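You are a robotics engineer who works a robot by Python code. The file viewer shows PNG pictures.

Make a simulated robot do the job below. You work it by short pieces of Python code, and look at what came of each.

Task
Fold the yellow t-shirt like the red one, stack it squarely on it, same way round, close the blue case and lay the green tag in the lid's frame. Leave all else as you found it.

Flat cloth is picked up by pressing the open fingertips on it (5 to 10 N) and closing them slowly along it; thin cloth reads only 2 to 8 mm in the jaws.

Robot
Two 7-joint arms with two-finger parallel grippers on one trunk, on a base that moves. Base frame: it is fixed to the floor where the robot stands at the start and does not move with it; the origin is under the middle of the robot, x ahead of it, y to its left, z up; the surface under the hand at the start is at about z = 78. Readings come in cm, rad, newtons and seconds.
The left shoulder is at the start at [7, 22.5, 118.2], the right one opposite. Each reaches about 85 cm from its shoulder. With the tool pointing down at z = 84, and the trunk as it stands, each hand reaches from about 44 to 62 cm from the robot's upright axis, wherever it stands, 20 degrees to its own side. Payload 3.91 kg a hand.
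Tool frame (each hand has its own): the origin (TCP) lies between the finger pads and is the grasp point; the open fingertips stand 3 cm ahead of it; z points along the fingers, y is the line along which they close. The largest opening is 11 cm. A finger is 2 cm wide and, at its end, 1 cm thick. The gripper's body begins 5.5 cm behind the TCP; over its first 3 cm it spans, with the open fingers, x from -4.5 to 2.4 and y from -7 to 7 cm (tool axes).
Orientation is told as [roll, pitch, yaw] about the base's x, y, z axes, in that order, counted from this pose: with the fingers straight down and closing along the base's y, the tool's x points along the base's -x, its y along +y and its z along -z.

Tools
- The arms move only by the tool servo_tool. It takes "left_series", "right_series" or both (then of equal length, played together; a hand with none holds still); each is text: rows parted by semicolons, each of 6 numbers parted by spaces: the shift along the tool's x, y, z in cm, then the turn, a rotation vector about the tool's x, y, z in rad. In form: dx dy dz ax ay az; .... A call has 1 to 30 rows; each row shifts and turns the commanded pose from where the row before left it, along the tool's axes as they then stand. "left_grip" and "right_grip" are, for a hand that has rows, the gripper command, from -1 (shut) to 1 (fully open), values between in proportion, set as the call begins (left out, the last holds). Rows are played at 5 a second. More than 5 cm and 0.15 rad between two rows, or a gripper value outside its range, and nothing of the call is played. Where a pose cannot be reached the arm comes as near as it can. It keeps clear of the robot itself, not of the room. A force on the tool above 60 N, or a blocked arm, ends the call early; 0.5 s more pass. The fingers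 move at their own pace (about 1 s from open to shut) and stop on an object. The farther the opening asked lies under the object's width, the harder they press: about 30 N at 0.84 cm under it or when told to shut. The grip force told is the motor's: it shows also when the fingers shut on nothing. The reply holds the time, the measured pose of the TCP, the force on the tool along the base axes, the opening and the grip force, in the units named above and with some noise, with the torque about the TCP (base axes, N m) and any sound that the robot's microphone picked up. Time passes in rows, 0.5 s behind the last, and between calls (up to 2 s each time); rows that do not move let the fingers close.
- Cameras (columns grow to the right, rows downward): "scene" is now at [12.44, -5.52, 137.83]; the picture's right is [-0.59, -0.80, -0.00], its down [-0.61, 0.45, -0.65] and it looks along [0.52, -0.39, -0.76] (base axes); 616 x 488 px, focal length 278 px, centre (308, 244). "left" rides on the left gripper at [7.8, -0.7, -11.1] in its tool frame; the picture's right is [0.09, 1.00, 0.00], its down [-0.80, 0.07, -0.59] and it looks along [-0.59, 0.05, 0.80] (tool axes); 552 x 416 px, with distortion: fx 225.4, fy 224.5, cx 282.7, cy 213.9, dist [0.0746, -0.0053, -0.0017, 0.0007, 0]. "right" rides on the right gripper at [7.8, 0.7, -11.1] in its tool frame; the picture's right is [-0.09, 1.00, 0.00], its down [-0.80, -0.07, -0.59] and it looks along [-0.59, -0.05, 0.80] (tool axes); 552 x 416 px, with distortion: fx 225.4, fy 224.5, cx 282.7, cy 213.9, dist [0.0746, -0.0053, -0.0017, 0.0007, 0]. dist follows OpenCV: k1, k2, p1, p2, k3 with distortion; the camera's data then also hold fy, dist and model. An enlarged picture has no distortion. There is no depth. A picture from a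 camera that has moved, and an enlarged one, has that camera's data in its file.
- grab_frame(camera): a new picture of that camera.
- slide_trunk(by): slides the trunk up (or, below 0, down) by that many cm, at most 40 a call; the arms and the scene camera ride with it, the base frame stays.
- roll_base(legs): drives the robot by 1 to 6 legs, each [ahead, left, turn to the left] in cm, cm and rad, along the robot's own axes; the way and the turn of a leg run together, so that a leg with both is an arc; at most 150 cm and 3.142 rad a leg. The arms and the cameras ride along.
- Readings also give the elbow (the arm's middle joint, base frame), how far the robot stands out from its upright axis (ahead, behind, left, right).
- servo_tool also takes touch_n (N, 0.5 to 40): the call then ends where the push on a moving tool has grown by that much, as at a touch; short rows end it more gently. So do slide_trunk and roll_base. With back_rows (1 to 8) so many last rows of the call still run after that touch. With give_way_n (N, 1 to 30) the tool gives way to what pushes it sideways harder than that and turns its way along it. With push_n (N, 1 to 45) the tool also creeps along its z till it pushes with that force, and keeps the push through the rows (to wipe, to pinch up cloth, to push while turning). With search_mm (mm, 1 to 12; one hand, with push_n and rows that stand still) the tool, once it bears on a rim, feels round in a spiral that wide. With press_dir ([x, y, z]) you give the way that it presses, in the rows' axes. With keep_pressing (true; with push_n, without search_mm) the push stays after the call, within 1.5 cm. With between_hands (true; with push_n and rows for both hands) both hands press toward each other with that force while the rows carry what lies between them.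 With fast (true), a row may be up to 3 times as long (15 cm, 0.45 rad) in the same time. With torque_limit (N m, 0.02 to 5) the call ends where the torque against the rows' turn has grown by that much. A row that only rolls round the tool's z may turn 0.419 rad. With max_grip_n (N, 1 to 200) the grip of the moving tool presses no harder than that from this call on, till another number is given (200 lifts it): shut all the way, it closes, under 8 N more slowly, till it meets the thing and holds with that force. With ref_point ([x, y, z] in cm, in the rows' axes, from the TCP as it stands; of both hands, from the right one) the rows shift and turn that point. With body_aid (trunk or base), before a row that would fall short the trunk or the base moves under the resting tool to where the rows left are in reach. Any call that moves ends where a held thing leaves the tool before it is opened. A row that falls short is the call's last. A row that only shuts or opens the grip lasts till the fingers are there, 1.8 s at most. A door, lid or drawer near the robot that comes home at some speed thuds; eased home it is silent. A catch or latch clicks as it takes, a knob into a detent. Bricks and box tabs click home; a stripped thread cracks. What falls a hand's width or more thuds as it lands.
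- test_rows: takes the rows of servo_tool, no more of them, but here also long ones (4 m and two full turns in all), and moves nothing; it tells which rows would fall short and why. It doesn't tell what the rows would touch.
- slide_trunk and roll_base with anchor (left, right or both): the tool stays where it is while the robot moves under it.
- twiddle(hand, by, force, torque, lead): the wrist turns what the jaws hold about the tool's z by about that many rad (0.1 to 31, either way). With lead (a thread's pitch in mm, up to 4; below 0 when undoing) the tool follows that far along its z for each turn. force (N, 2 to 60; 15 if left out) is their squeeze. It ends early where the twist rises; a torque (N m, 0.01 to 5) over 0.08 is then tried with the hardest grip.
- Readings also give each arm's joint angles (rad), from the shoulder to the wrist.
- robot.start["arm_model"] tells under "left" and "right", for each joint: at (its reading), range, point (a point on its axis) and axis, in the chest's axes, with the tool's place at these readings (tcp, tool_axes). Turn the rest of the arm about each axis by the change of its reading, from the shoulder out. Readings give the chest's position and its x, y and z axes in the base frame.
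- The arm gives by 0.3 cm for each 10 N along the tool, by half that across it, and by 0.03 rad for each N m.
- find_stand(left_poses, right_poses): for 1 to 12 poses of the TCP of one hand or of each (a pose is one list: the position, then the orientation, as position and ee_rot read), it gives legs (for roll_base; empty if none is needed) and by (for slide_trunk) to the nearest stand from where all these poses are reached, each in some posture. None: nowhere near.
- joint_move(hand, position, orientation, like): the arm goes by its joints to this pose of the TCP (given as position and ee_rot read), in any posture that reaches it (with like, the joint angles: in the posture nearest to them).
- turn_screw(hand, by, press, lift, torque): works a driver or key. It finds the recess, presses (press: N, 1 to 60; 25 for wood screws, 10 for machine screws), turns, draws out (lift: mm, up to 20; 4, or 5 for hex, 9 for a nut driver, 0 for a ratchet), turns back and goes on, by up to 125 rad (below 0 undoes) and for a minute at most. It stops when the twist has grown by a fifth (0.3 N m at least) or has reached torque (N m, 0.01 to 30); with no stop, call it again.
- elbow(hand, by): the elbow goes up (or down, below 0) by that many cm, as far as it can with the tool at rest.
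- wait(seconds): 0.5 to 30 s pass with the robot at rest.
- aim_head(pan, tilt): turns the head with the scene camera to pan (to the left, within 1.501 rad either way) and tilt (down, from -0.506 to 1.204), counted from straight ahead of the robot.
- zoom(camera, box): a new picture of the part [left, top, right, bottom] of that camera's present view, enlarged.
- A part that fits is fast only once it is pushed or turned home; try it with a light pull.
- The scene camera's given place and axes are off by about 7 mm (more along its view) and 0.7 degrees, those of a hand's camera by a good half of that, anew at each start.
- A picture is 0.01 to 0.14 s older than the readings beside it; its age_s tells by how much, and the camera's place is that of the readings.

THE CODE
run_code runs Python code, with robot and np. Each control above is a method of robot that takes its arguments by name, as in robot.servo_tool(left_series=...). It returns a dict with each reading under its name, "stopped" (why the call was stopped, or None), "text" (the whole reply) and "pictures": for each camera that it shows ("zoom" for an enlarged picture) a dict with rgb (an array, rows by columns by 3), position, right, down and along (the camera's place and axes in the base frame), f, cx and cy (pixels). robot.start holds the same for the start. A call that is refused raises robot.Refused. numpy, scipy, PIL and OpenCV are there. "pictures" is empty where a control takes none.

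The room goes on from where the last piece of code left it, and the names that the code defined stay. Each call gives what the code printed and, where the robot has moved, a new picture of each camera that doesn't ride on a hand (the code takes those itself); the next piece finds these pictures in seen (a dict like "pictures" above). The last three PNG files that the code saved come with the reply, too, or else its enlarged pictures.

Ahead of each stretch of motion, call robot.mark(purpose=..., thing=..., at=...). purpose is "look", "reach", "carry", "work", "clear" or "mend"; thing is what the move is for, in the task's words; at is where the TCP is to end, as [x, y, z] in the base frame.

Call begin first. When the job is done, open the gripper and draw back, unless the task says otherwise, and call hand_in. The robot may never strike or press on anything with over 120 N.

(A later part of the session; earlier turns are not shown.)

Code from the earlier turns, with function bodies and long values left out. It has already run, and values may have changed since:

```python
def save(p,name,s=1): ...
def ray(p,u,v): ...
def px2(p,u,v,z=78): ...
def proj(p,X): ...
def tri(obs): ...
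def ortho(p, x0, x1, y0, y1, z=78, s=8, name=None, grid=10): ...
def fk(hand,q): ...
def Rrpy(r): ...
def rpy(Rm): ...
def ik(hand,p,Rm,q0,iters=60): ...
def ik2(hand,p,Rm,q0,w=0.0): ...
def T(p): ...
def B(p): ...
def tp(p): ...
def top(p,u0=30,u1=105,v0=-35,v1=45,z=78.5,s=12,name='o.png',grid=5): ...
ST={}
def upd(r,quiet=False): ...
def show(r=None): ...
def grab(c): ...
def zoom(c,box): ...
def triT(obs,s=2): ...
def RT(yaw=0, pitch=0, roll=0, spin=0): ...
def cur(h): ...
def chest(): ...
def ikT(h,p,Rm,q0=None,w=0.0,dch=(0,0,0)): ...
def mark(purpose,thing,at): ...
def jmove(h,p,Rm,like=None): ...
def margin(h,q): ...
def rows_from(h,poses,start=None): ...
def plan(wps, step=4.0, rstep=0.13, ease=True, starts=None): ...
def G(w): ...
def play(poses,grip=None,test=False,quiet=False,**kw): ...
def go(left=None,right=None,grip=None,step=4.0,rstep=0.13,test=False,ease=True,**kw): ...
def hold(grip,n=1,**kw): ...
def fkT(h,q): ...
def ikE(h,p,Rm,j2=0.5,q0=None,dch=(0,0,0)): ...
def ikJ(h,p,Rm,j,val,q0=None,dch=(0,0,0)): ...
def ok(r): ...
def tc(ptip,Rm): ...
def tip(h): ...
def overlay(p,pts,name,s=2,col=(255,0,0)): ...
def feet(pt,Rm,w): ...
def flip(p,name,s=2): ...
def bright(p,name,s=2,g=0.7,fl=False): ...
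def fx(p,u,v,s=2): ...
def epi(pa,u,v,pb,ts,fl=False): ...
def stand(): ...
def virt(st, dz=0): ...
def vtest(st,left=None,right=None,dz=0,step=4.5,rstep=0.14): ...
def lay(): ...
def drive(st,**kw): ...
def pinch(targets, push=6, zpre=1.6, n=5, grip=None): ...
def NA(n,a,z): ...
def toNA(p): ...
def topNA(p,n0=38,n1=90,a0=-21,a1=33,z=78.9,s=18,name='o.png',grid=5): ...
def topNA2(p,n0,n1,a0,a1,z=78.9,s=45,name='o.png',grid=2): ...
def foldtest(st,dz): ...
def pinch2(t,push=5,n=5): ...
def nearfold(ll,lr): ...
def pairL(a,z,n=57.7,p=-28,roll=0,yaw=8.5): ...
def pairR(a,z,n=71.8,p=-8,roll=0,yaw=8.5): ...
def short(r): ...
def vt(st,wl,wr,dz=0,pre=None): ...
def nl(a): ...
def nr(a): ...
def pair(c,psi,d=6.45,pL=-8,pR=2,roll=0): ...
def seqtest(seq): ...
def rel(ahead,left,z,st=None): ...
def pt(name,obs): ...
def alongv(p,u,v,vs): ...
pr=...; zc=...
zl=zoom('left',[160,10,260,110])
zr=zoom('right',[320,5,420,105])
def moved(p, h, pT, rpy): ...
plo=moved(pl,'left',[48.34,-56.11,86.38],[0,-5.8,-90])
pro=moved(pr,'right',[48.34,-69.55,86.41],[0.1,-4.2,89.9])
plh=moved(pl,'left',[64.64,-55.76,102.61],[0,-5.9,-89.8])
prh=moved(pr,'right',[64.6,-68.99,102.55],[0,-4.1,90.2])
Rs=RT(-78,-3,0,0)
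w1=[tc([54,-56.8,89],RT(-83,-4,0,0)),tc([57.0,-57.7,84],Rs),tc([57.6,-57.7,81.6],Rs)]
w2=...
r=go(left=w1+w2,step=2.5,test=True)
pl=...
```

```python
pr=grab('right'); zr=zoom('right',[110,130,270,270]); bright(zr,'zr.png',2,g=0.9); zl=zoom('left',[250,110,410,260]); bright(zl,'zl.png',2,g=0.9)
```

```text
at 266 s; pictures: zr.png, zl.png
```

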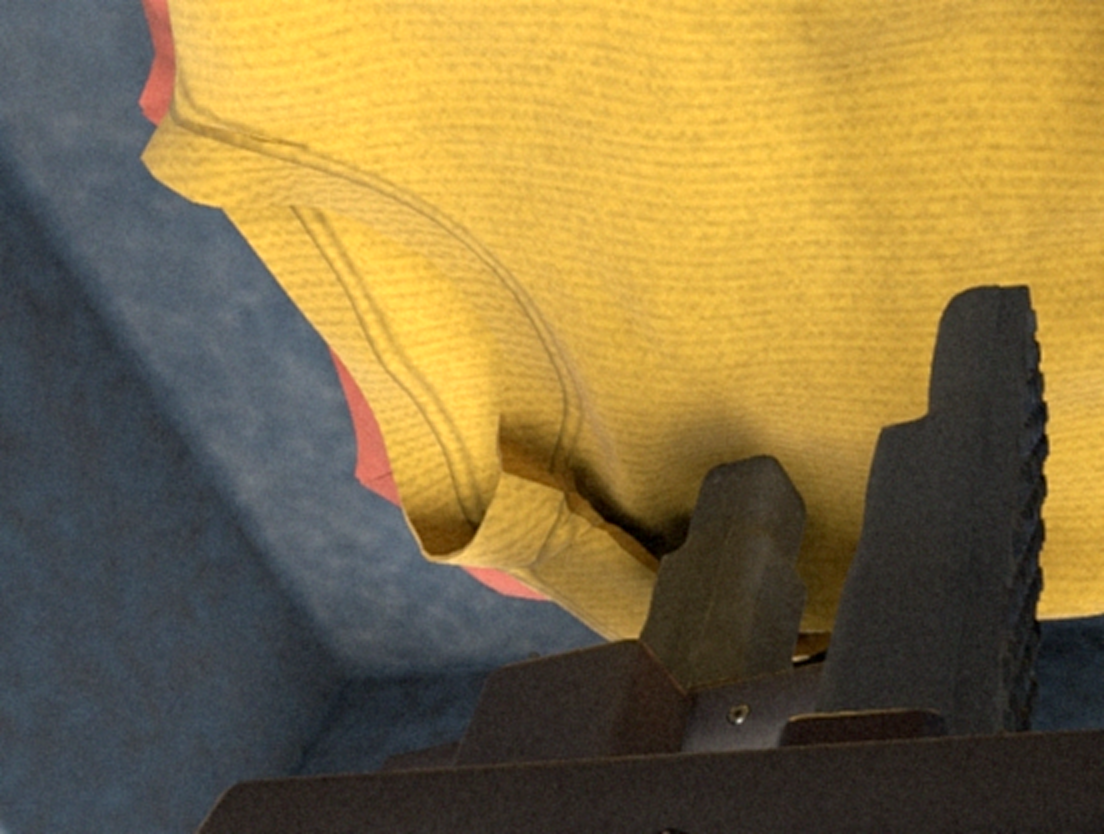

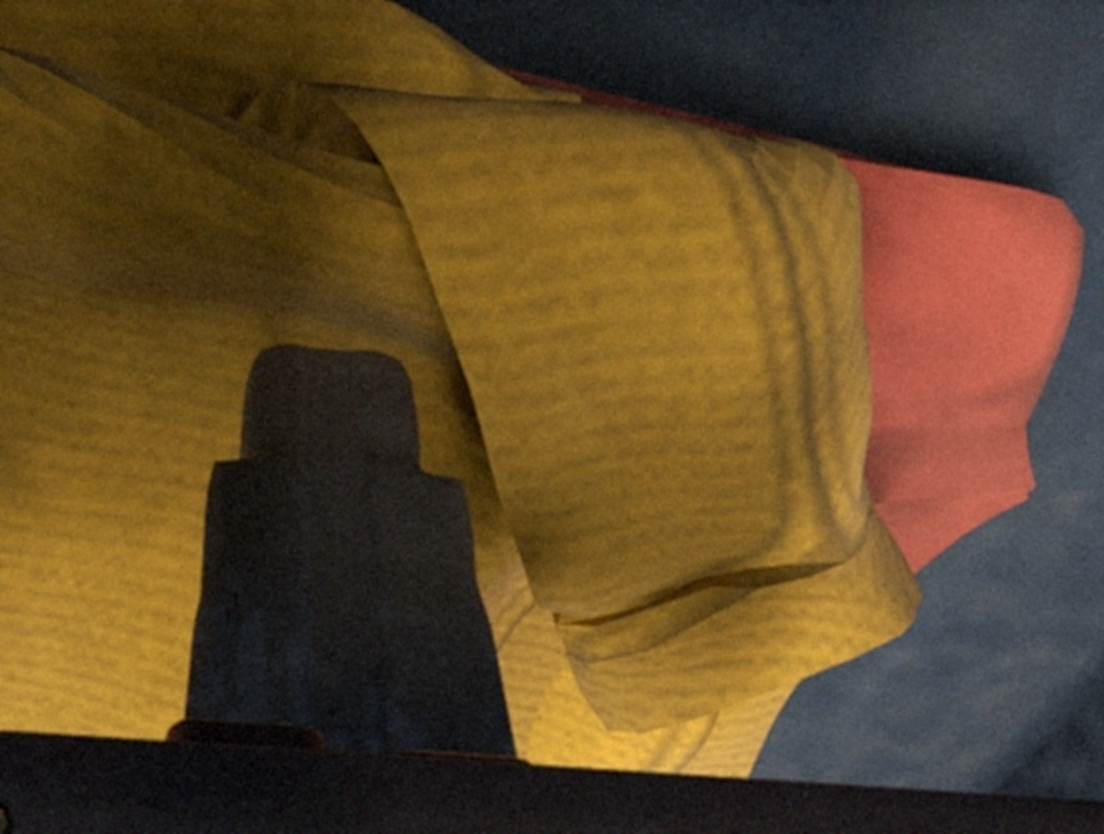

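```python
w2=[tc([60.3,-56.7,81.85],Rs),tc([62.6,-55.8,82.4],Rs),tc([64.6,-55.0,83.0],Rs),tc([67.0,-54.1,82.3],Rs),tc([68.4,-53.7,82.8],Rs),tc([68.4,-53.9,86],Rs),tc([60,-55.3,91],RT(-85,-4,0,0))]
go(left=w2,step=1.5)
pl=grab('left'); bright(pl,'l.png',g=0.9); pr=grab('right'); zr=zoom('right',[90,110,290,280]); bright(zr,'zr.png',2,g=0.9)
```

```text
l T [ 63.86 -54.56  93.12] rpyT [  0.2  -3.5 -83.1] F [-0.5, -1.5, 0.3] w 0.0 gf 23.5 q [ 0.8  -0.28 -0.29  0.77 -1.49 -1.5   0.42]
r T [ 47.91 -69.6   96.99] rpyT [-0.3 -4.  90.1] F [-0.1, 1.2, 0.4] w 1.72 gf 0.0 q [ 1.72  0.97 -2.08  2.14 -1.14 -0.11  1.13]
clock: 272.5 | left hand out of reach, approached as far as the arm can: row 17 (row 17: the arm would meet the robot's body; short by 1.0 cm and 0.017 rad) | left joints allow a turn about the tool's z of: [3.316, 0.0] | robot x, y, heading: [-7.99, -50.13, -0.353] | chest position: [-7.8, -50.37, 132.21] | stopped: None
at 272 s; pictures: scene, l.png, zr.png
```

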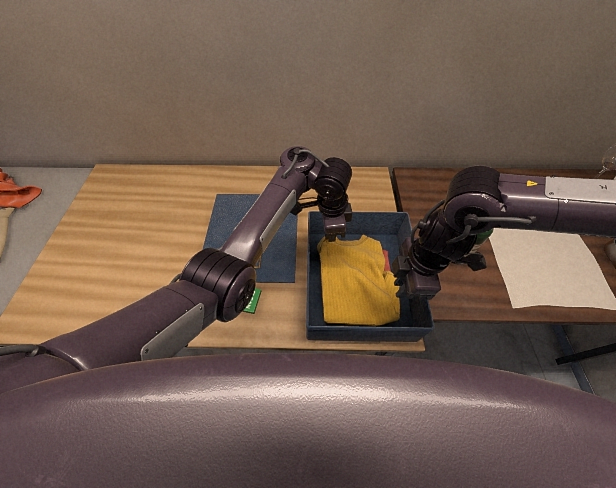

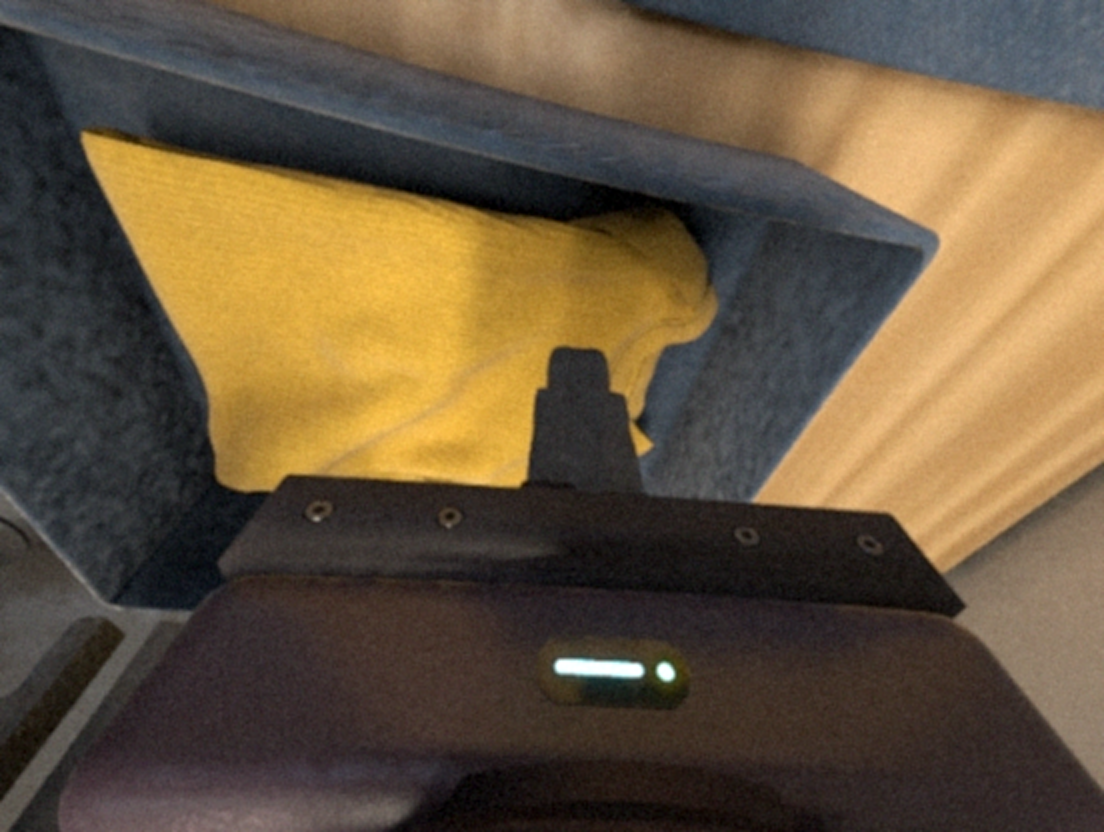

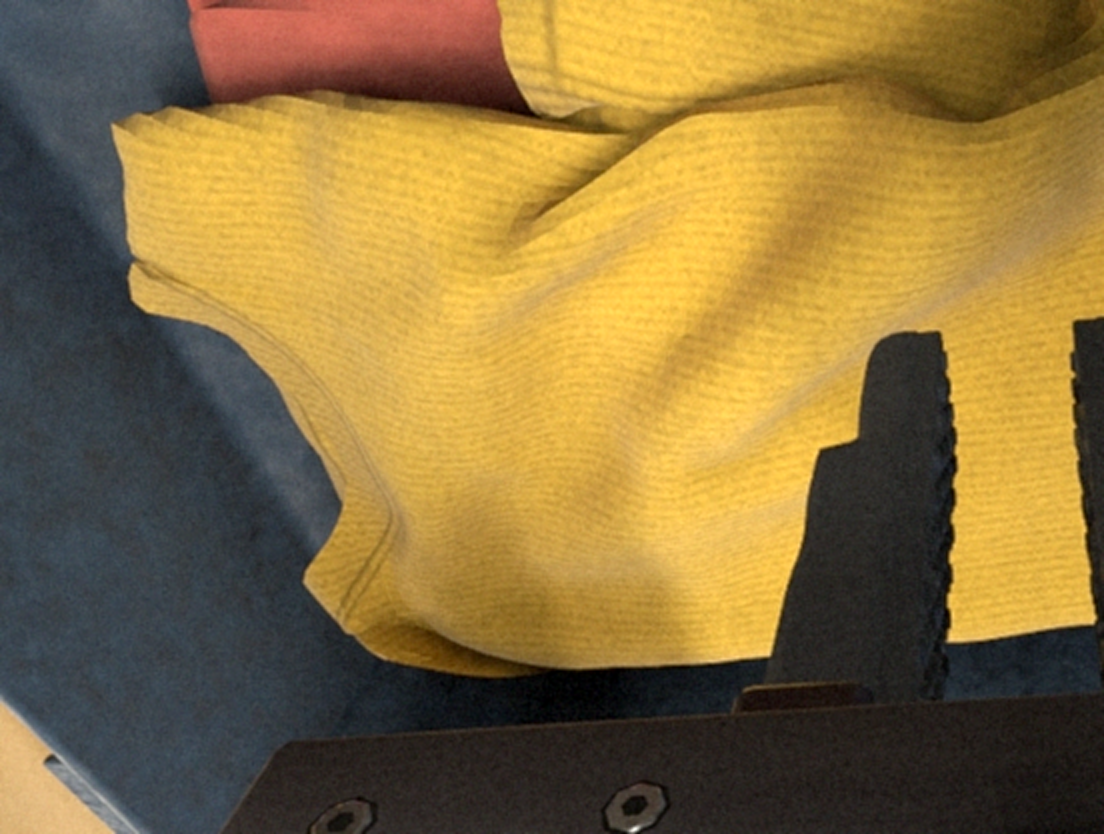

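```python
zc=zoom('scene',[295,205,445,345]); bright(zc,'zc.png',2)
zl=zoom('left',[250,85,400,245]); bright(zl,'zl.png',2,g=0.9)
top(zc,38,76,-80,-45,82,24,'tc.png')
print(ST['left_elbow'],T(ST['left_elbow']),ST['left_joint angles'])
```

```text
[23.5, -47.1, 113.6] [ 38.88 -35.48 113.6 ] [0.798, -0.281, -0.288, 0.768, -1.487, -1.501, 0.422]
at 272 s; pictures: zc.png, zl.png, tc.png
```

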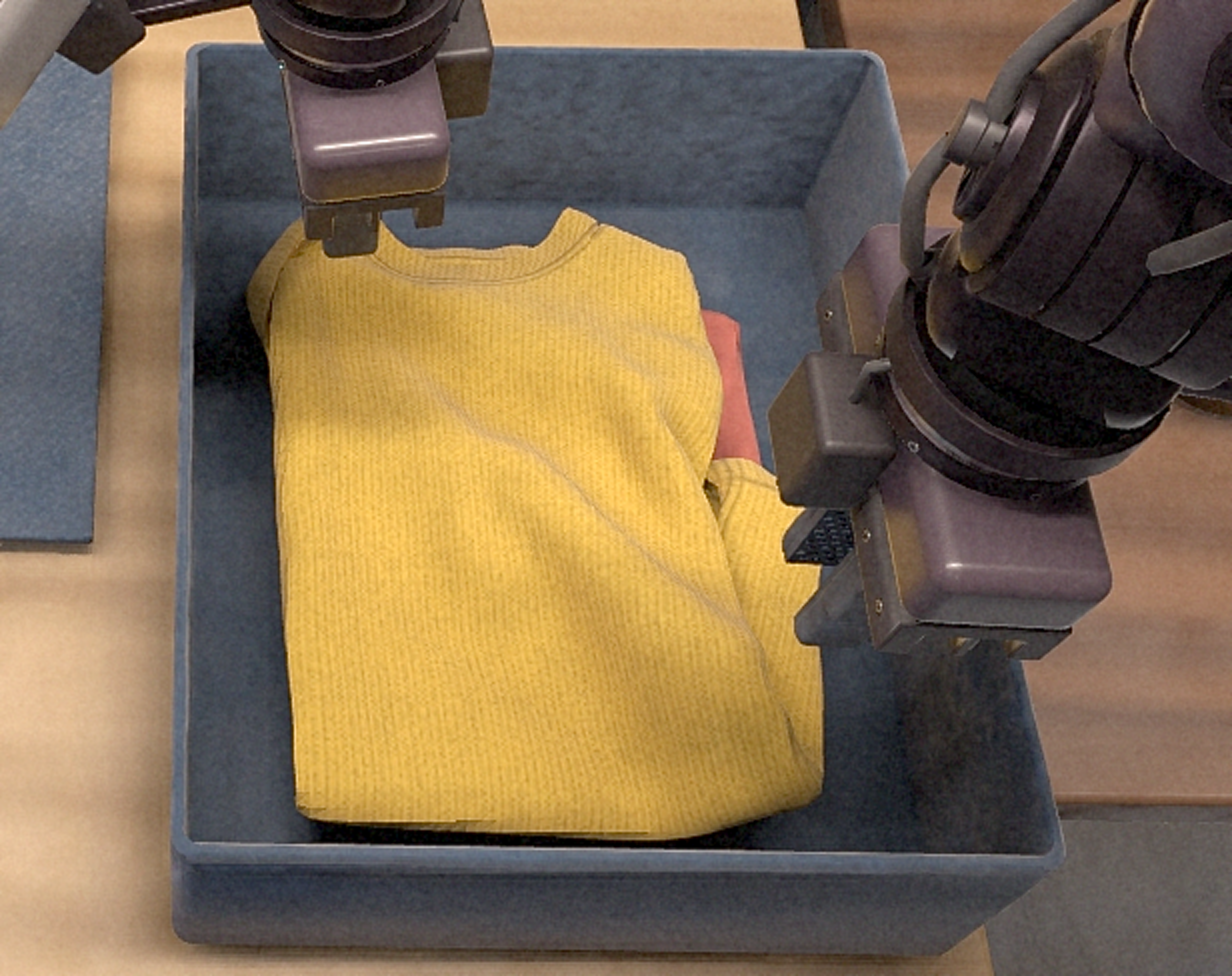

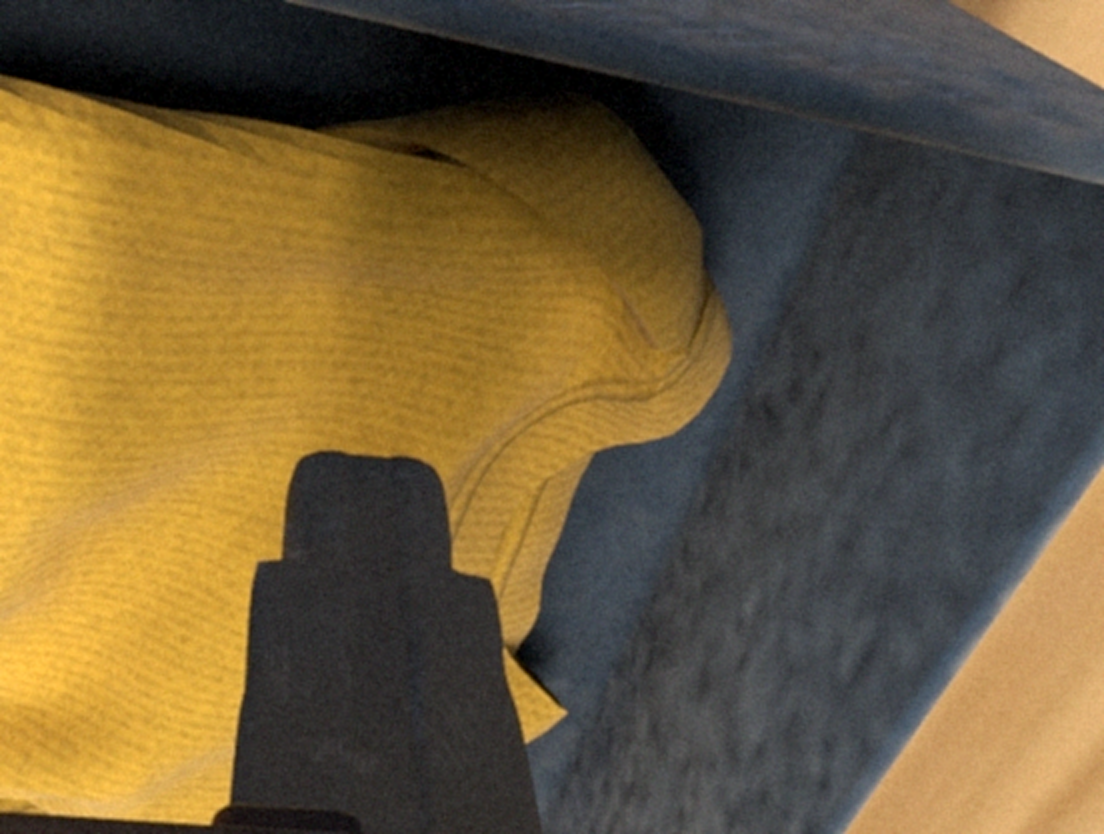

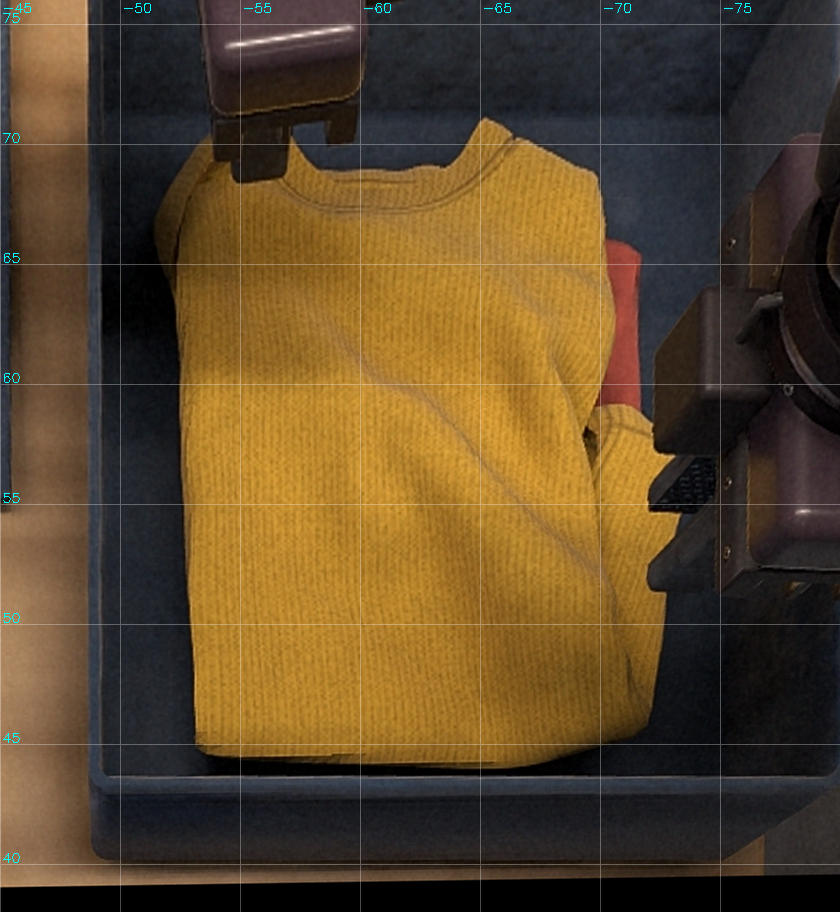

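```python
p,Rm=cur('left'); q=np.array(ST['left_joint angles'])
for v in np.arange(-0.3,-2.4,-0.2):
    q,e=ikJ('left',p,Rm,2,v,q); pts=fkT('left',q)[2]
    print(round(v,2),q.round(2),round(e,2),pts[3].round(1))
```

```text
-0.3 [ 0.8  -0.28 -0.29  0.76 -1.44 -1.5   0.37] 0.01 [ 39.1 -35.5 113.5]
-0.5 [ 0.81 -0.27 -0.32  0.75 -1.44 -1.47  0.39] 0.17 [ 39.4 -35.2 113.8]
-0.7 [ 0.83 -0.26 -0.37  0.73 -1.44 -1.42  0.41] 0.35 [ 39.8 -35.  114.1]
-0.9 [ 0.86 -0.24 -0.43  0.71 -1.44 -1.35  0.44] 0.58 [ 40.4 -34.6 114.7]
-1.1 [ 1.18 -0.1  -1.28  0.76 -1.44 -0.47  0.86] 0.13 [ 44.8 -31.3 121.4]
-1.3 [ 1.19 -0.1  -1.3   0.76 -1.44 -0.44  0.87] 0.0 [ 44.9 -31.3 121.7]
-1.5 [ 1.28 -0.09 -1.5   0.8  -1.38 -0.25  0.95] 0.0 [ 45.6 -31.1 123.7]
-1.7 [ 1.36 -0.09 -1.7   0.85 -1.3  -0.06  1.05] 0.0 [ 46.2 -31.2 125.8]
-1.9 [ 1.46 -0.11 -1.9   0.91 -1.19  0.12  1.17] 0.0 [ 46.6 -31.6 128.2]
-2.1 [ 1.56 -0.14 -2.1   0.98 -1.05  0.29  1.3 ] 0.0 [ 46.7 -32.3 130.8]
-2.3 [ 1.66 -0.19 -2.3   1.05 -0.87  0.43  1.48] 0.0 [ 46.4 -33.6 133.5]
at 272 s; pictures: none, as the robot has not moved
```

```python
q0=np.array(ST['left_joint angles'])
for tgt in ([47.3,-55.5,93],[50,-54,96]):
    p1,R1=tc(tgt,RT(-90,-3,0,0))
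    q1,e=ikT('left',p1,R1,[1.74,0.02,-2.04,1.75,-0.97,0.07,1.7],0.0)
    print(q1.round(2),e)
    for k in np.linspace(0,1,9):
        pp,RR,pts=fkT('left',q0+(q1-q0)*k); print('  ',(pp+3*RR[:,2]).round(1),RR[:,2].round(2),'cam',(pp+RR@[7.8,-.7,-11.1]).round(1))
r=go(left=[tc([55,-55,93],RT(-88,-3,12,0)),tc([47.3,-55.5,93],RT(-90,-3,0,0))],test=True)
```

```text
[ 1.74 -0.02 -2.06  1.72 -1.    0.08  1.71] 1.3949425068828584e-06
   [ 63.7 -54.6  90.4] [ 0.01 -0.06 -1.  ] cam [ 61.9 -46.1 103.9]
   [ 67.9 -58.9  97.4] [ 0.22 -0.13 -0.97] cam [ 62.9 -49.6 109.6]
   [ 68.9 -63.9 103.5] [ 0.36 -0.23 -0.9 ] cam [ 62.3 -53.4 113.8]
   [ 67.2 -68.5 107.3] [ 0.43 -0.32 -0.84] cam [ 60.3 -56.9 116.1]
   [ 63.5 -71.9 108.2] [ 0.42 -0.39 -0.82] cam [ 57.4 -59.3 116.3]
   [ 58.9 -72.7 106.1] [ 0.36 -0.41 -0.84] cam [ 54.2 -59.8 114.6]
   [ 54.4 -70.3 101.9] [ 0.26 -0.36 -0.9 ] cam [ 51.2 -57.9 111.7]
   [ 50.6 -64.4  97. ] [ 0.14 -0.24 -0.96] cam [ 48.7 -53.5 108.7]
   [ 47.3 -55.5  93. ] [-0.   -0.05 -1.  ] cam [ 46.6 -47.  106.7]
[ 1.81  0.04 -2.05  1.72 -1.02  0.17  1.66] 1.678159859756275e-10
   [ 63.7 -54.6  90.4] [ 0.01 -0.06 -1.  ] cam [ 61.9 -46.1 103.9]
   [ 68.3 -58.7  97.8] [ 0.22 -0.14 -0.96] cam [ 63.3 -49.3 109.9]
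   [ 69.7 -63.3 104.2] [ 0.37 -0.23 -0.9 ] cam [ 63.  -52.8 114.4]
   [ 68.3 -67.7 108.4] [ 0.44 -0.33 -0.84] cam [ 61.4 -56.  117.1]
   [ 64.9 -70.8 109.6] [ 0.43 -0.4  -0.81] cam [ 58.8 -58.2 117.6]
   [ 60.7 -71.4 107.8] [ 0.36 -0.41 -0.84] cam [ 56.1 -58.5 116.3]
   [ 56.7 -68.8 103.9] [ 0.26 -0.36 -0.9 ] cam [ 53.5 -56.4 113.8]
   [ 53.2 -62.8  99.5] [ 0.14 -0.23 -0.96] cam [ 51.3 -51.9 111.2]
   [ 50. -54.  96.] [-0.   -0.05 -1.  ] cam [ 49.3 -45.5 109.7]
6 rows: left hand would fall short: row 1, 2, 3, 4, 5, 6 (row 1: the arm would meet the robot's body; short by 1.8 cm and 0.035 rad; another posture of the arm reaches the last pose; with body_aid the robot looks for a place from which the rows are in reach)
at 272 s; pictures: scene
```

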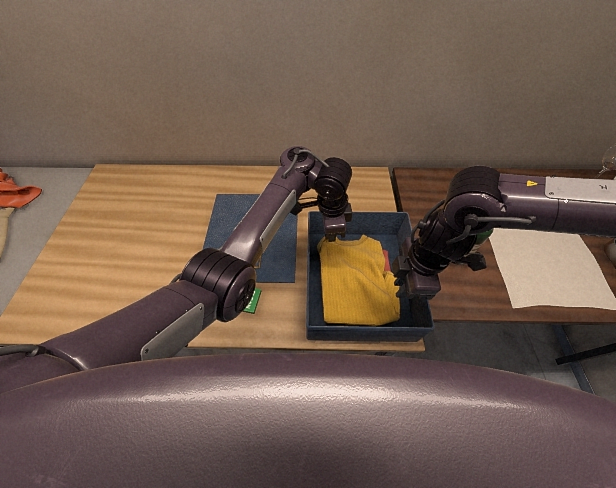

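```python
mark('mend','yellow t-shirt',cur('left')[0])
r=upd(robot.elbow(hand='left',by=17)); print(r['text'][:400]); print(T(ST['left_elbow']))
```

```text
l T [ 63.85 -54.6   93.07] rpyT [  0.2  -3.5 -83.1] F [-0.5, -1.6, 0.4] w 0.0 gf 23.5 q [ 0.8  -0.28 -0.29  0.77 -1.49 -1.5   0.42]
r T [ 47.91 -69.6   96.98] rpyT [-0.2 -4.  90.1] F [0.0, 1.2, 0.4] w 1.72 gf 0.0 q [ 1.72  0.97 -2.08  2.14 -1.14 -0.11  1.13]
clock: 272.9 | left hand out of reach, approached as far as the arm can: row 1 | robot x, y, heading: [-7.99, -50.13, -0.353] | chest position: [-7.8, -50.37, 132.21] | stopped: None
clock: 272.9
left_position: [39.91, -73.92, 93.07]
left_ee_rot: [0.003, -0.061, -1.819]
left_wrist_force: [-0.5, -1.6, 0.4]
left_wrist_torque: [0.09, -0.17, -0.1]
left_grip_width: 0.0
left_gripper_force: 23.5
left_joint angles: [0.796, -0.281, -0.291, 0.766, -1.485, -1.499, 0.421]
left_elbow: [23.5, -47.1, 113.6]
left hand out of reach, approached as far as the arm can: row 1
right_position: [19.6
[ 38.88 -35.48 113.6 ]
at 273 s; pictures: scene
```

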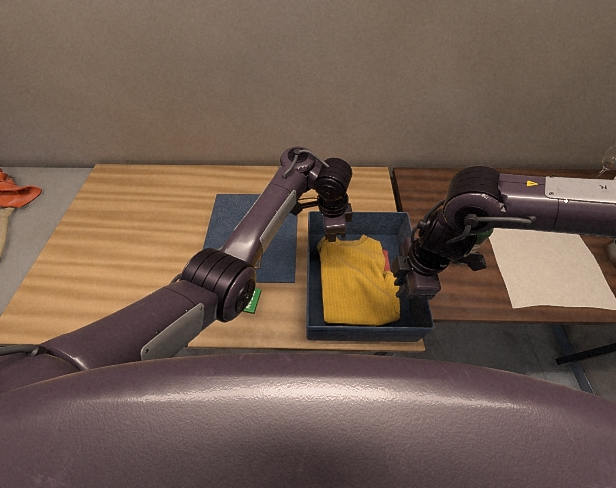

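```python
p,Rm=cur('left')
for pit,rol,dp in [(-15,10,[0,0,1]),(-15,0,[0,0,1]),(-3,15,[0,0,1]),(-20,15,[0,0,2]),(-12,8,[0,0,0])]:
    R1=RT(-83,pit,rol,0); p1=p+dp
    print(pit,rol,end=' '); r=go(left=[(p1,R1)],test=True)
    q=np.array(ST['left_joint angles']); out=[]
    for v in np.arange(-0.3,-2.4,-0.3):
        q,e=ikJ('left',p1,R1,2,v,q); out.append((round(q[4],2),round(q[1],2),round(q[3],2),round(e,2)))
    print('   ',np.array(out).T)
```

```text
-15 10 4 rows: every row is in reach
    [[-1.06 -1.36 -1.33 -1.25 -1.14 -0.99 -0.78 -0.51]
 [-0.21 -0.04  0.08  0.15  0.18  0.15  0.08 -0.06]
 [ 1.28  1.18  1.19  1.21  1.25  1.3   1.35  1.39]
 [ 0.    0.    0.    0.    0.    0.    0.    0.  ]]
-15 0 2 rows: left hand would fall short: row 1, 2 (row 1: the arm would meet the robot's body; short by 0.4 cm and 0.087 rad; another posture of the arm reaches the last pose; with body_aid the robot looks for a place from which the rows are in reach)
    [[-1.44 -1.44 -1.44 -1.35 -1.22 -1.05 -0.82 -0.51]
 [-0.28 -0.25  0.02  0.08  0.1   0.09  0.04 -0.07]
 [ 0.96  0.95  0.96  1.01  1.06  1.13  1.2   1.26]
 [ 0.15  0.42  0.02  0.    0.    0.    0.    0.  ]]
-3 15 2 rows: every row is in reach
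    [[-1.   -1.32 -1.44 -1.4  -1.31 -1.18 -1.   -0.74]
 [-0.16 -0.14 -0.05  0.01  0.02 -0.   -0.08 -0.22]
 [ 1.24  1.13  1.08  1.09  1.13  1.18  1.24  1.3 ]
 [ 0.08  0.    0.    0.    0.    0.    0.    0.  ]]
-20 15 4 rows: every row is in reach
    [[-0.67 -1.21 -1.21 -1.13 -1.02 -0.87 -0.68 -0.44]
 [-0.2   0.03  0.16  0.24  0.27  0.24  0.16 -0.  ]
 [ 1.47  1.35  1.35  1.38  1.4   1.44  1.47  1.5 ]
 [ 0.01  0.    0.    0.    0.    0.    0.    0.  ]]
-12 8 2 rows: every row is in reach
    [[-0.97 -1.38 -1.37 -1.3  -1.19 -1.04 -0.84 -0.57]
 [-0.23 -0.07  0.03  0.09  0.12  0.1   0.03 -0.1 ]
 [ 1.23  1.08  1.09  1.11  1.16  1.21  1.26  1.32]
 [ 0.    0.    0.    0.    0.    0.    0.    0.  ]]
at 273 s; pictures: scene
```

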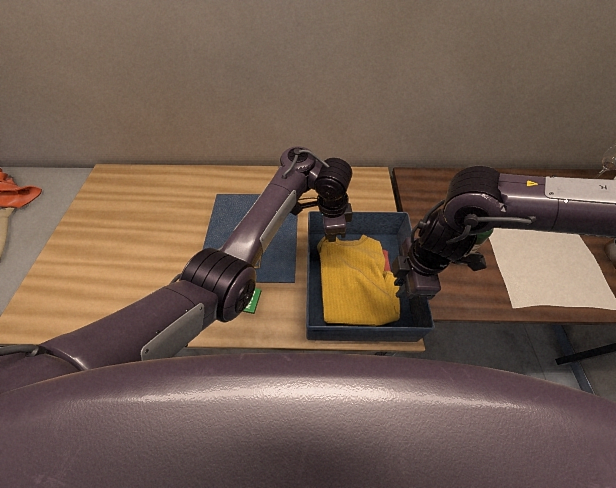

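```python
p,Rm=cur('left')
go(left=[(p+[0,0,1.5],RT(-83,-15,11,0))])
z0=ST['left_elbow'][2]; print(z0)
r=upd(robot.elbow(hand='left',by=float(134-z0))); print(T(ST['left_elbow']))
```

```text
l T [ 63.81 -54.56  94.61] rpyT [ 10.9 -15.2 -83. ] F [-1.5, -3.0, 0.3] w 0.0 gf 23.4 q [ 0.54 -0.15 -0.37  1.25 -1.28 -1.36  0.27]
r T [ 47.92 -69.61  96.98] rpyT [-0.2 -4.  90.1] F [-0.7, 0.5, 1.0] w 1.72 gf 0.3 q [ 1.72  0.97 -2.08  2.14 -1.14 -0.11  1.13]
clock: 274.3 | left joints allow a turn about the tool's z of: [4.887, -0.175] | robot x, y, heading: [-7.99, -50.13, -0.353] | chest position: [-7.82, -50.33, 132.23] | stopped: None
107.9
l T [ 63.76 -54.59  94.66] rpyT [ 10.8 -15.2 -82.9] F [-1.8, -2.9, 0.0] w 0.0 gf 23.7 q [ 1.68  0.07 -2.16  1.4  -0.73  0.03  1.52]
r T [ 47.91 -69.58  96.98] rpyT [-0.2 -3.9 90.1] F [0.8, 0.4, 1.5] w 1.72 gf 0.1 q [ 1.72  0.97 -2.07  2.14 -1.14 -0.11  1.13]
clock: 277.1 | robot x, y, heading: [-7.99, -50.13, -0.353] | chest position: [-7.78, -50.33, 132.23] | stopped: None
[ 46.89 -25.96 134.4 ]
at 277 s; pictures: scene
```

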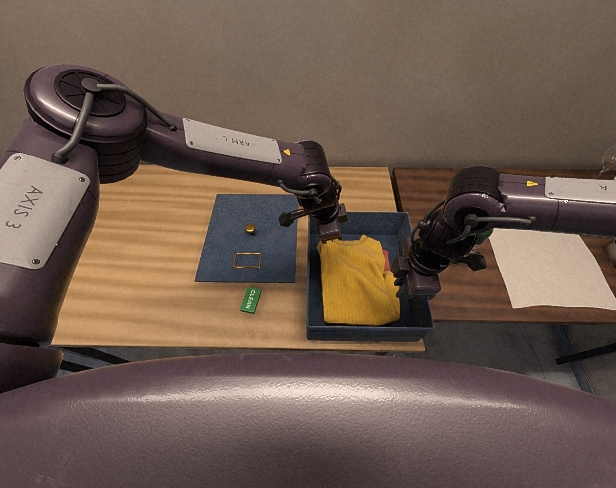

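```python
RgL=RT(-90,-2,-1,0); RgR=RT(-90,2,-1,180)
wl=[tc([53,-55.5,91],RT(-87,-8,4,0)),tc([47.1,-55.8,86.5],RgL)]
wr=[tc([47.8,-69,91],RT(-90,3,0,180)),tc([47.6,-68.7,86.5],RgR)]
r=go(left=wl+[tc([47.1,-55.8,80.7],RgL)],right=wr+[tc([47.6,-68.7,80.7],RgR)],test=True)
if ok(r):
    mark('mend','yellow t-shirt',[47.1,-55.8,84])
    go(left=wl,right=wr,grip={'left':6.6,'right':7.2},step=3)
    pl=grab('left'); pr=grab('right')
    gL=np.array([47.1,-55.8,81.5]); gR=np.array([47.6,-68.7,81.5])
    overlay(pl,feet(gL,RgL,6.6),'ol.png'); overlay(pr,feet(gR,RgR,7.2),'or.png')
```

```text
8 rows: every row is in reach
l T [ 47.34 -55.74  89.4 ] rpyT [ -1.   -1.9 -90.1] F [-1.4, -0.3, 1.0] w 6.58 gf 0.0 q [ 1.62 -0.11 -2.19  1.58 -0.91  0.05  1.67]
r T [ 47.65 -68.84  89.5 ] rpyT [ 1.  -1.9 90. ] F [-1.1, 0.8, 0.7] w 7.18 gf 0.2 q [ 1.56  0.83 -2.15  1.98 -1.   -0.21  1.1 ]
clock: 279.9 | left joints allow a turn about the tool's z of: [1.745, -1.571] | right joints allow a turn about the tool's z of: [1.92, -4.189] | robot x, y, heading: [-7.99, -50.13, -0.353] | chest position: [-7.82, -50.35, 132.28] | stopped: None
at 280 s; pictures: scene, ol.png, or.png
```

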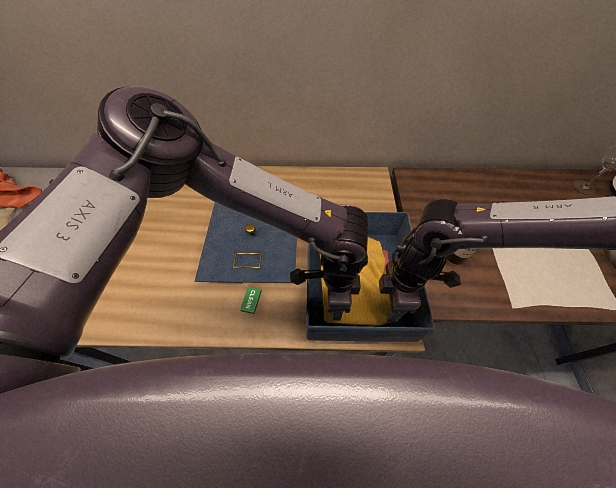

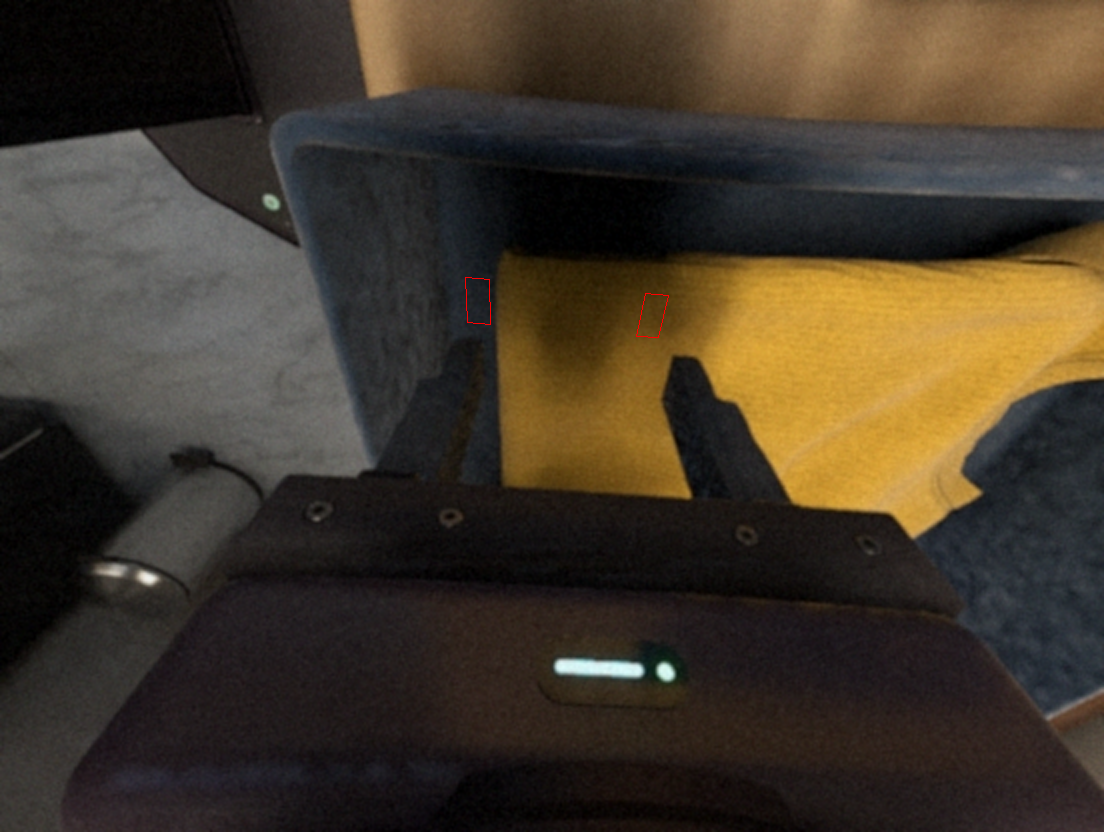

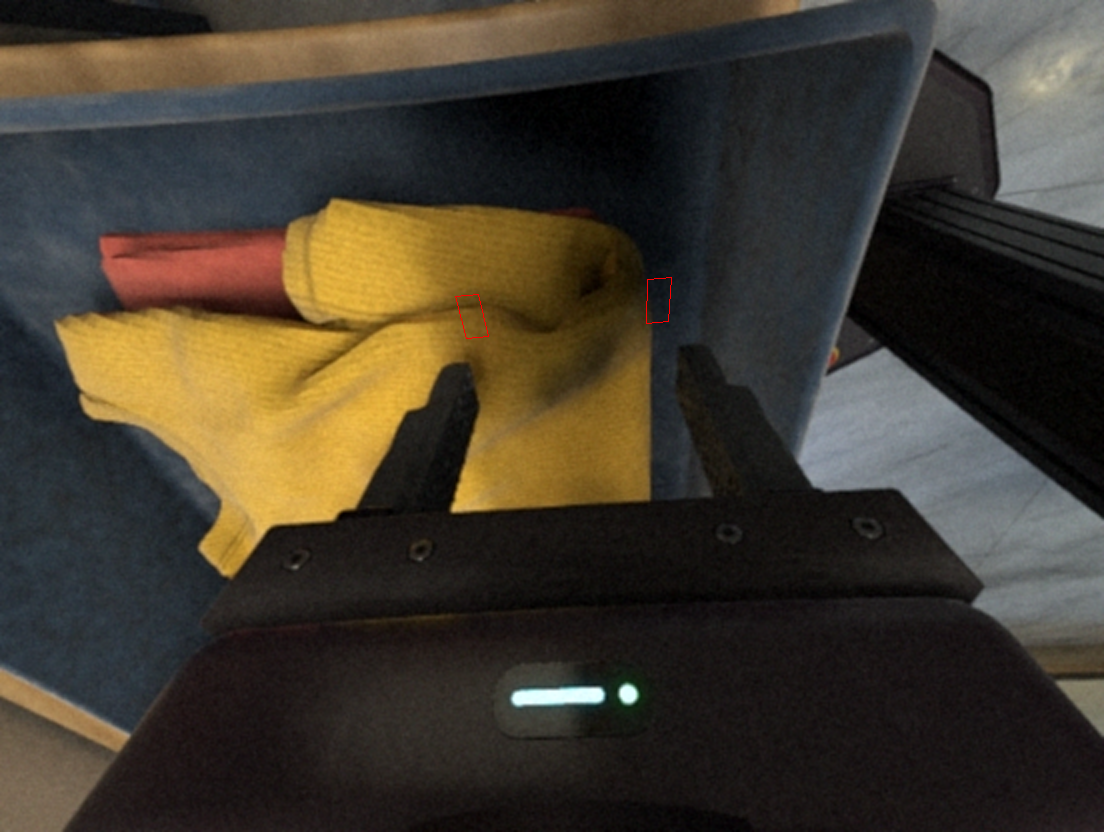

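```python
gL=np.array([47.15,-55.7,81.1]); gR=np.array([47.3,-67.9,81.1])
RgL=RT(-90,-3,-1,0); RgR=RT(-90,3,-1,180)
r=go(left=[tc(gL-[0,0,0.4],RgL)],right=[tc(gR-[0,0,0.4],RgR)],step=1.2,test=True)
if ok(r):
    go(left=[tc(gL+[0,0,2.6],RgL),tc(gL+[0,0,0.4],RgL)],right=[tc(gR+[0,0,2.6],RgR),tc(gR+[0,0,0.4],RgR)],step=1.2)
    upd(robot.servo_tool(left_series='0 0 0 0 0 0; 0 0 0 0 0 0; 0 0 0 0 0 0',right_series='0 0 0 0 0 0; 0 0 0 0 0 0; 0 0 0 0 0 0',push_n=5))
    print(tip('left'),tip('right'))
    pl=grab('left'); pr=grab('right')
    bright(pl,'l.png',g=0.7); bright(pr,'r.png',g=0.7)
```

```text
6 rows: every row is in reach
l T [ 47.16 -55.57  84.58] rpyT [ -1.   -2.8 -89.6] F [1.0, -0.1, 1.7] w 6.58 gf 0.0 q [ 1.48 -0.11 -2.22  1.48 -0.88 -0.03  1.59]
r T [ 47.36 -67.99  84.55] rpyT [ 1.  -3.  90.1] F [-0.3, 1.1, 2.5] w 7.18 gf 0.1 q [ 1.43  0.77 -2.17  1.87 -0.88 -0.25  1.04]
clock: 281.7 | left joints allow a turn about the tool's z of: [4.887, -1.92] | right joints allow a turn about the tool's z of: [2.094, -4.189] | robot x, y, heading: [-7.99, -50.13, -0.353] | chest position: [-7.86, -50.32, 132.33] | stopped: None
l T [ 47.16 -55.56  84.48] rpyT [ -0.9  -2.9 -89.6] F [0.2, 0.0, 4.3] w 6.58 gf 0.1 q [ 1.47 -0.11 -2.22  1.48 -0.88 -0.03  1.59]
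r T [ 47.35 -67.94  84.45] rpyT [ 0.9 -3.  90.1] F [0.2, 0.8, 3.4] w 7.18 gf 0.1 q [ 1.43  0.77 -2.17  1.87 -0.88 -0.25  1.04]
clock: 282.5 | left joints allow a turn about the tool's z of: [4.887, -1.92] | right joints allow a turn about the tool's z of: [2.094, -4.189] | robot x, y, heading: [-7.99, -50.13, -0.353] | chest position: [-7.88, -50.29, 132.33] | stopped: None
[ 47.12 -55.71  81.48] [ 47.3  -67.78  81.45]
at 283 s; pictures: scene, l.png, r.png
```

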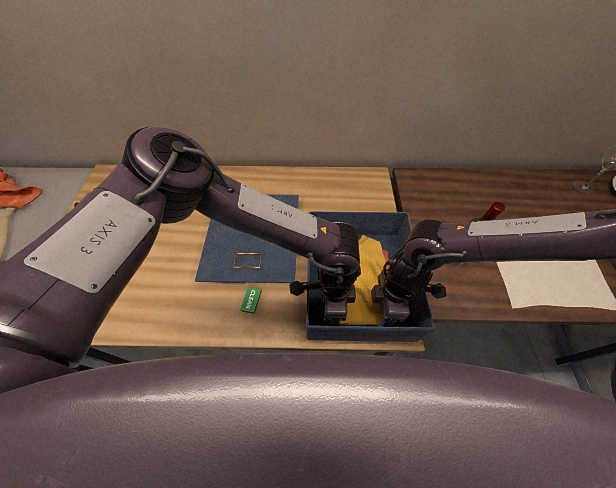

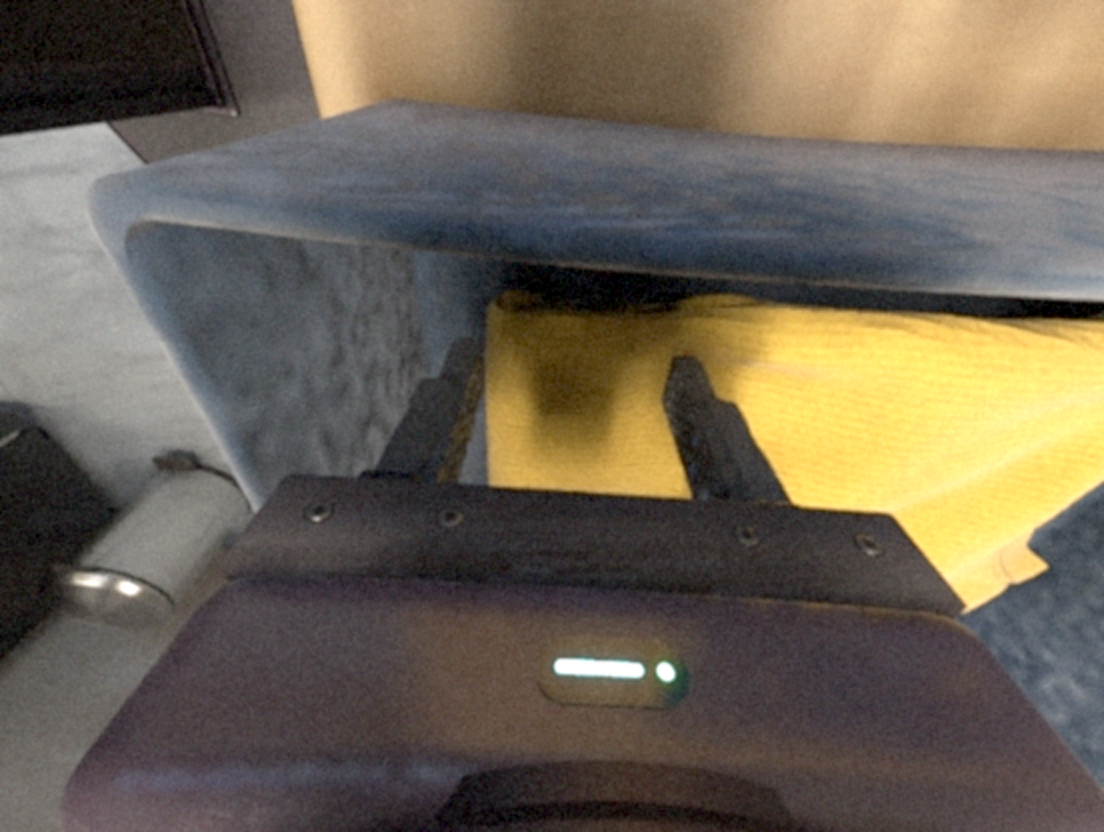

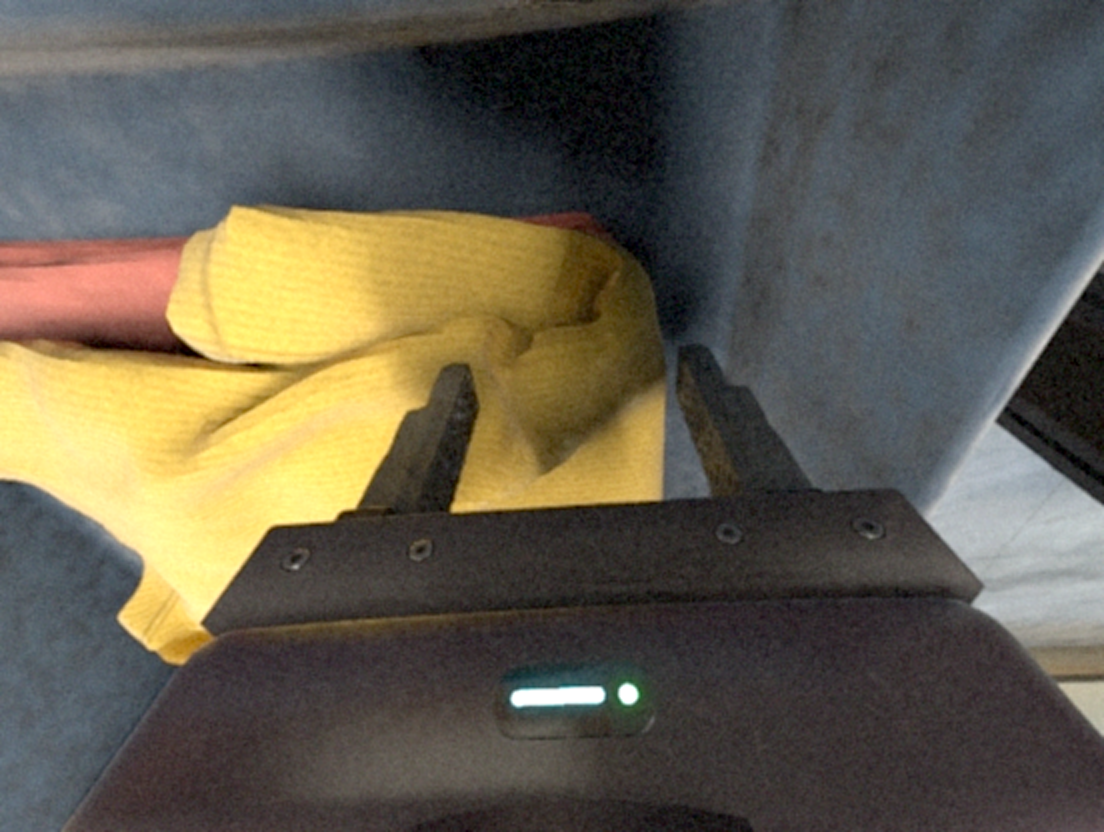

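```python
RgL=RT(-90,-3,2.5,0); RgR=RT(-90,3,2.5,180)
go(left=[tc([47.15,-55.7,81.22],RgL)],right=[tc([47.35,-67.8,81.2],RgR)],step=1.2,quiet=True)
hold({'left':0,'right':0},6,push_n=6,max_grip_n=30)
print(tip('left'),tip('right'))
pl=grab('left'); pr=grab('right')
bright(pl,'l.png',g=0.7); bright(pr,'r.png',g=0.7); zc=zoom('scene',[295,215,445,345]); bright(zc,'zc.png',2)
```

```text
l T [ 47.04 -55.69  84.4 ] rpyT [  2.6  -3.2 -90.2] F [-0.7, -1.4, 6.6] w 0.88 gf 28.7 q [ 1.47 -0.1  -2.21  1.51 -0.89 -0.12  1.6 ]
r T [ 47.2  -67.91  84.33] rpyT [-2.7 -3.4 90.1] F [-0.5, 3.7, 5.1] w 1.04 gf 28.0 q [ 1.42  0.8  -2.18  1.91 -0.83 -0.34  1.02]
clock: 287.9 | left joints allow a turn about the tool's z of: [1.571, -1.92] | right joints allow a turn about the tool's z of: [2.094, -4.189] | robot x, y, heading: [-7.99, -50.13, -0.353] | chest position: [-7.92, -50.25, 132.06] | stopped: None
[ 47.18 -55.86  81.41] [ 47.34 -67.73  81.34]
at 288 s; pictures: scene, l.png, r.png, zc.png
```

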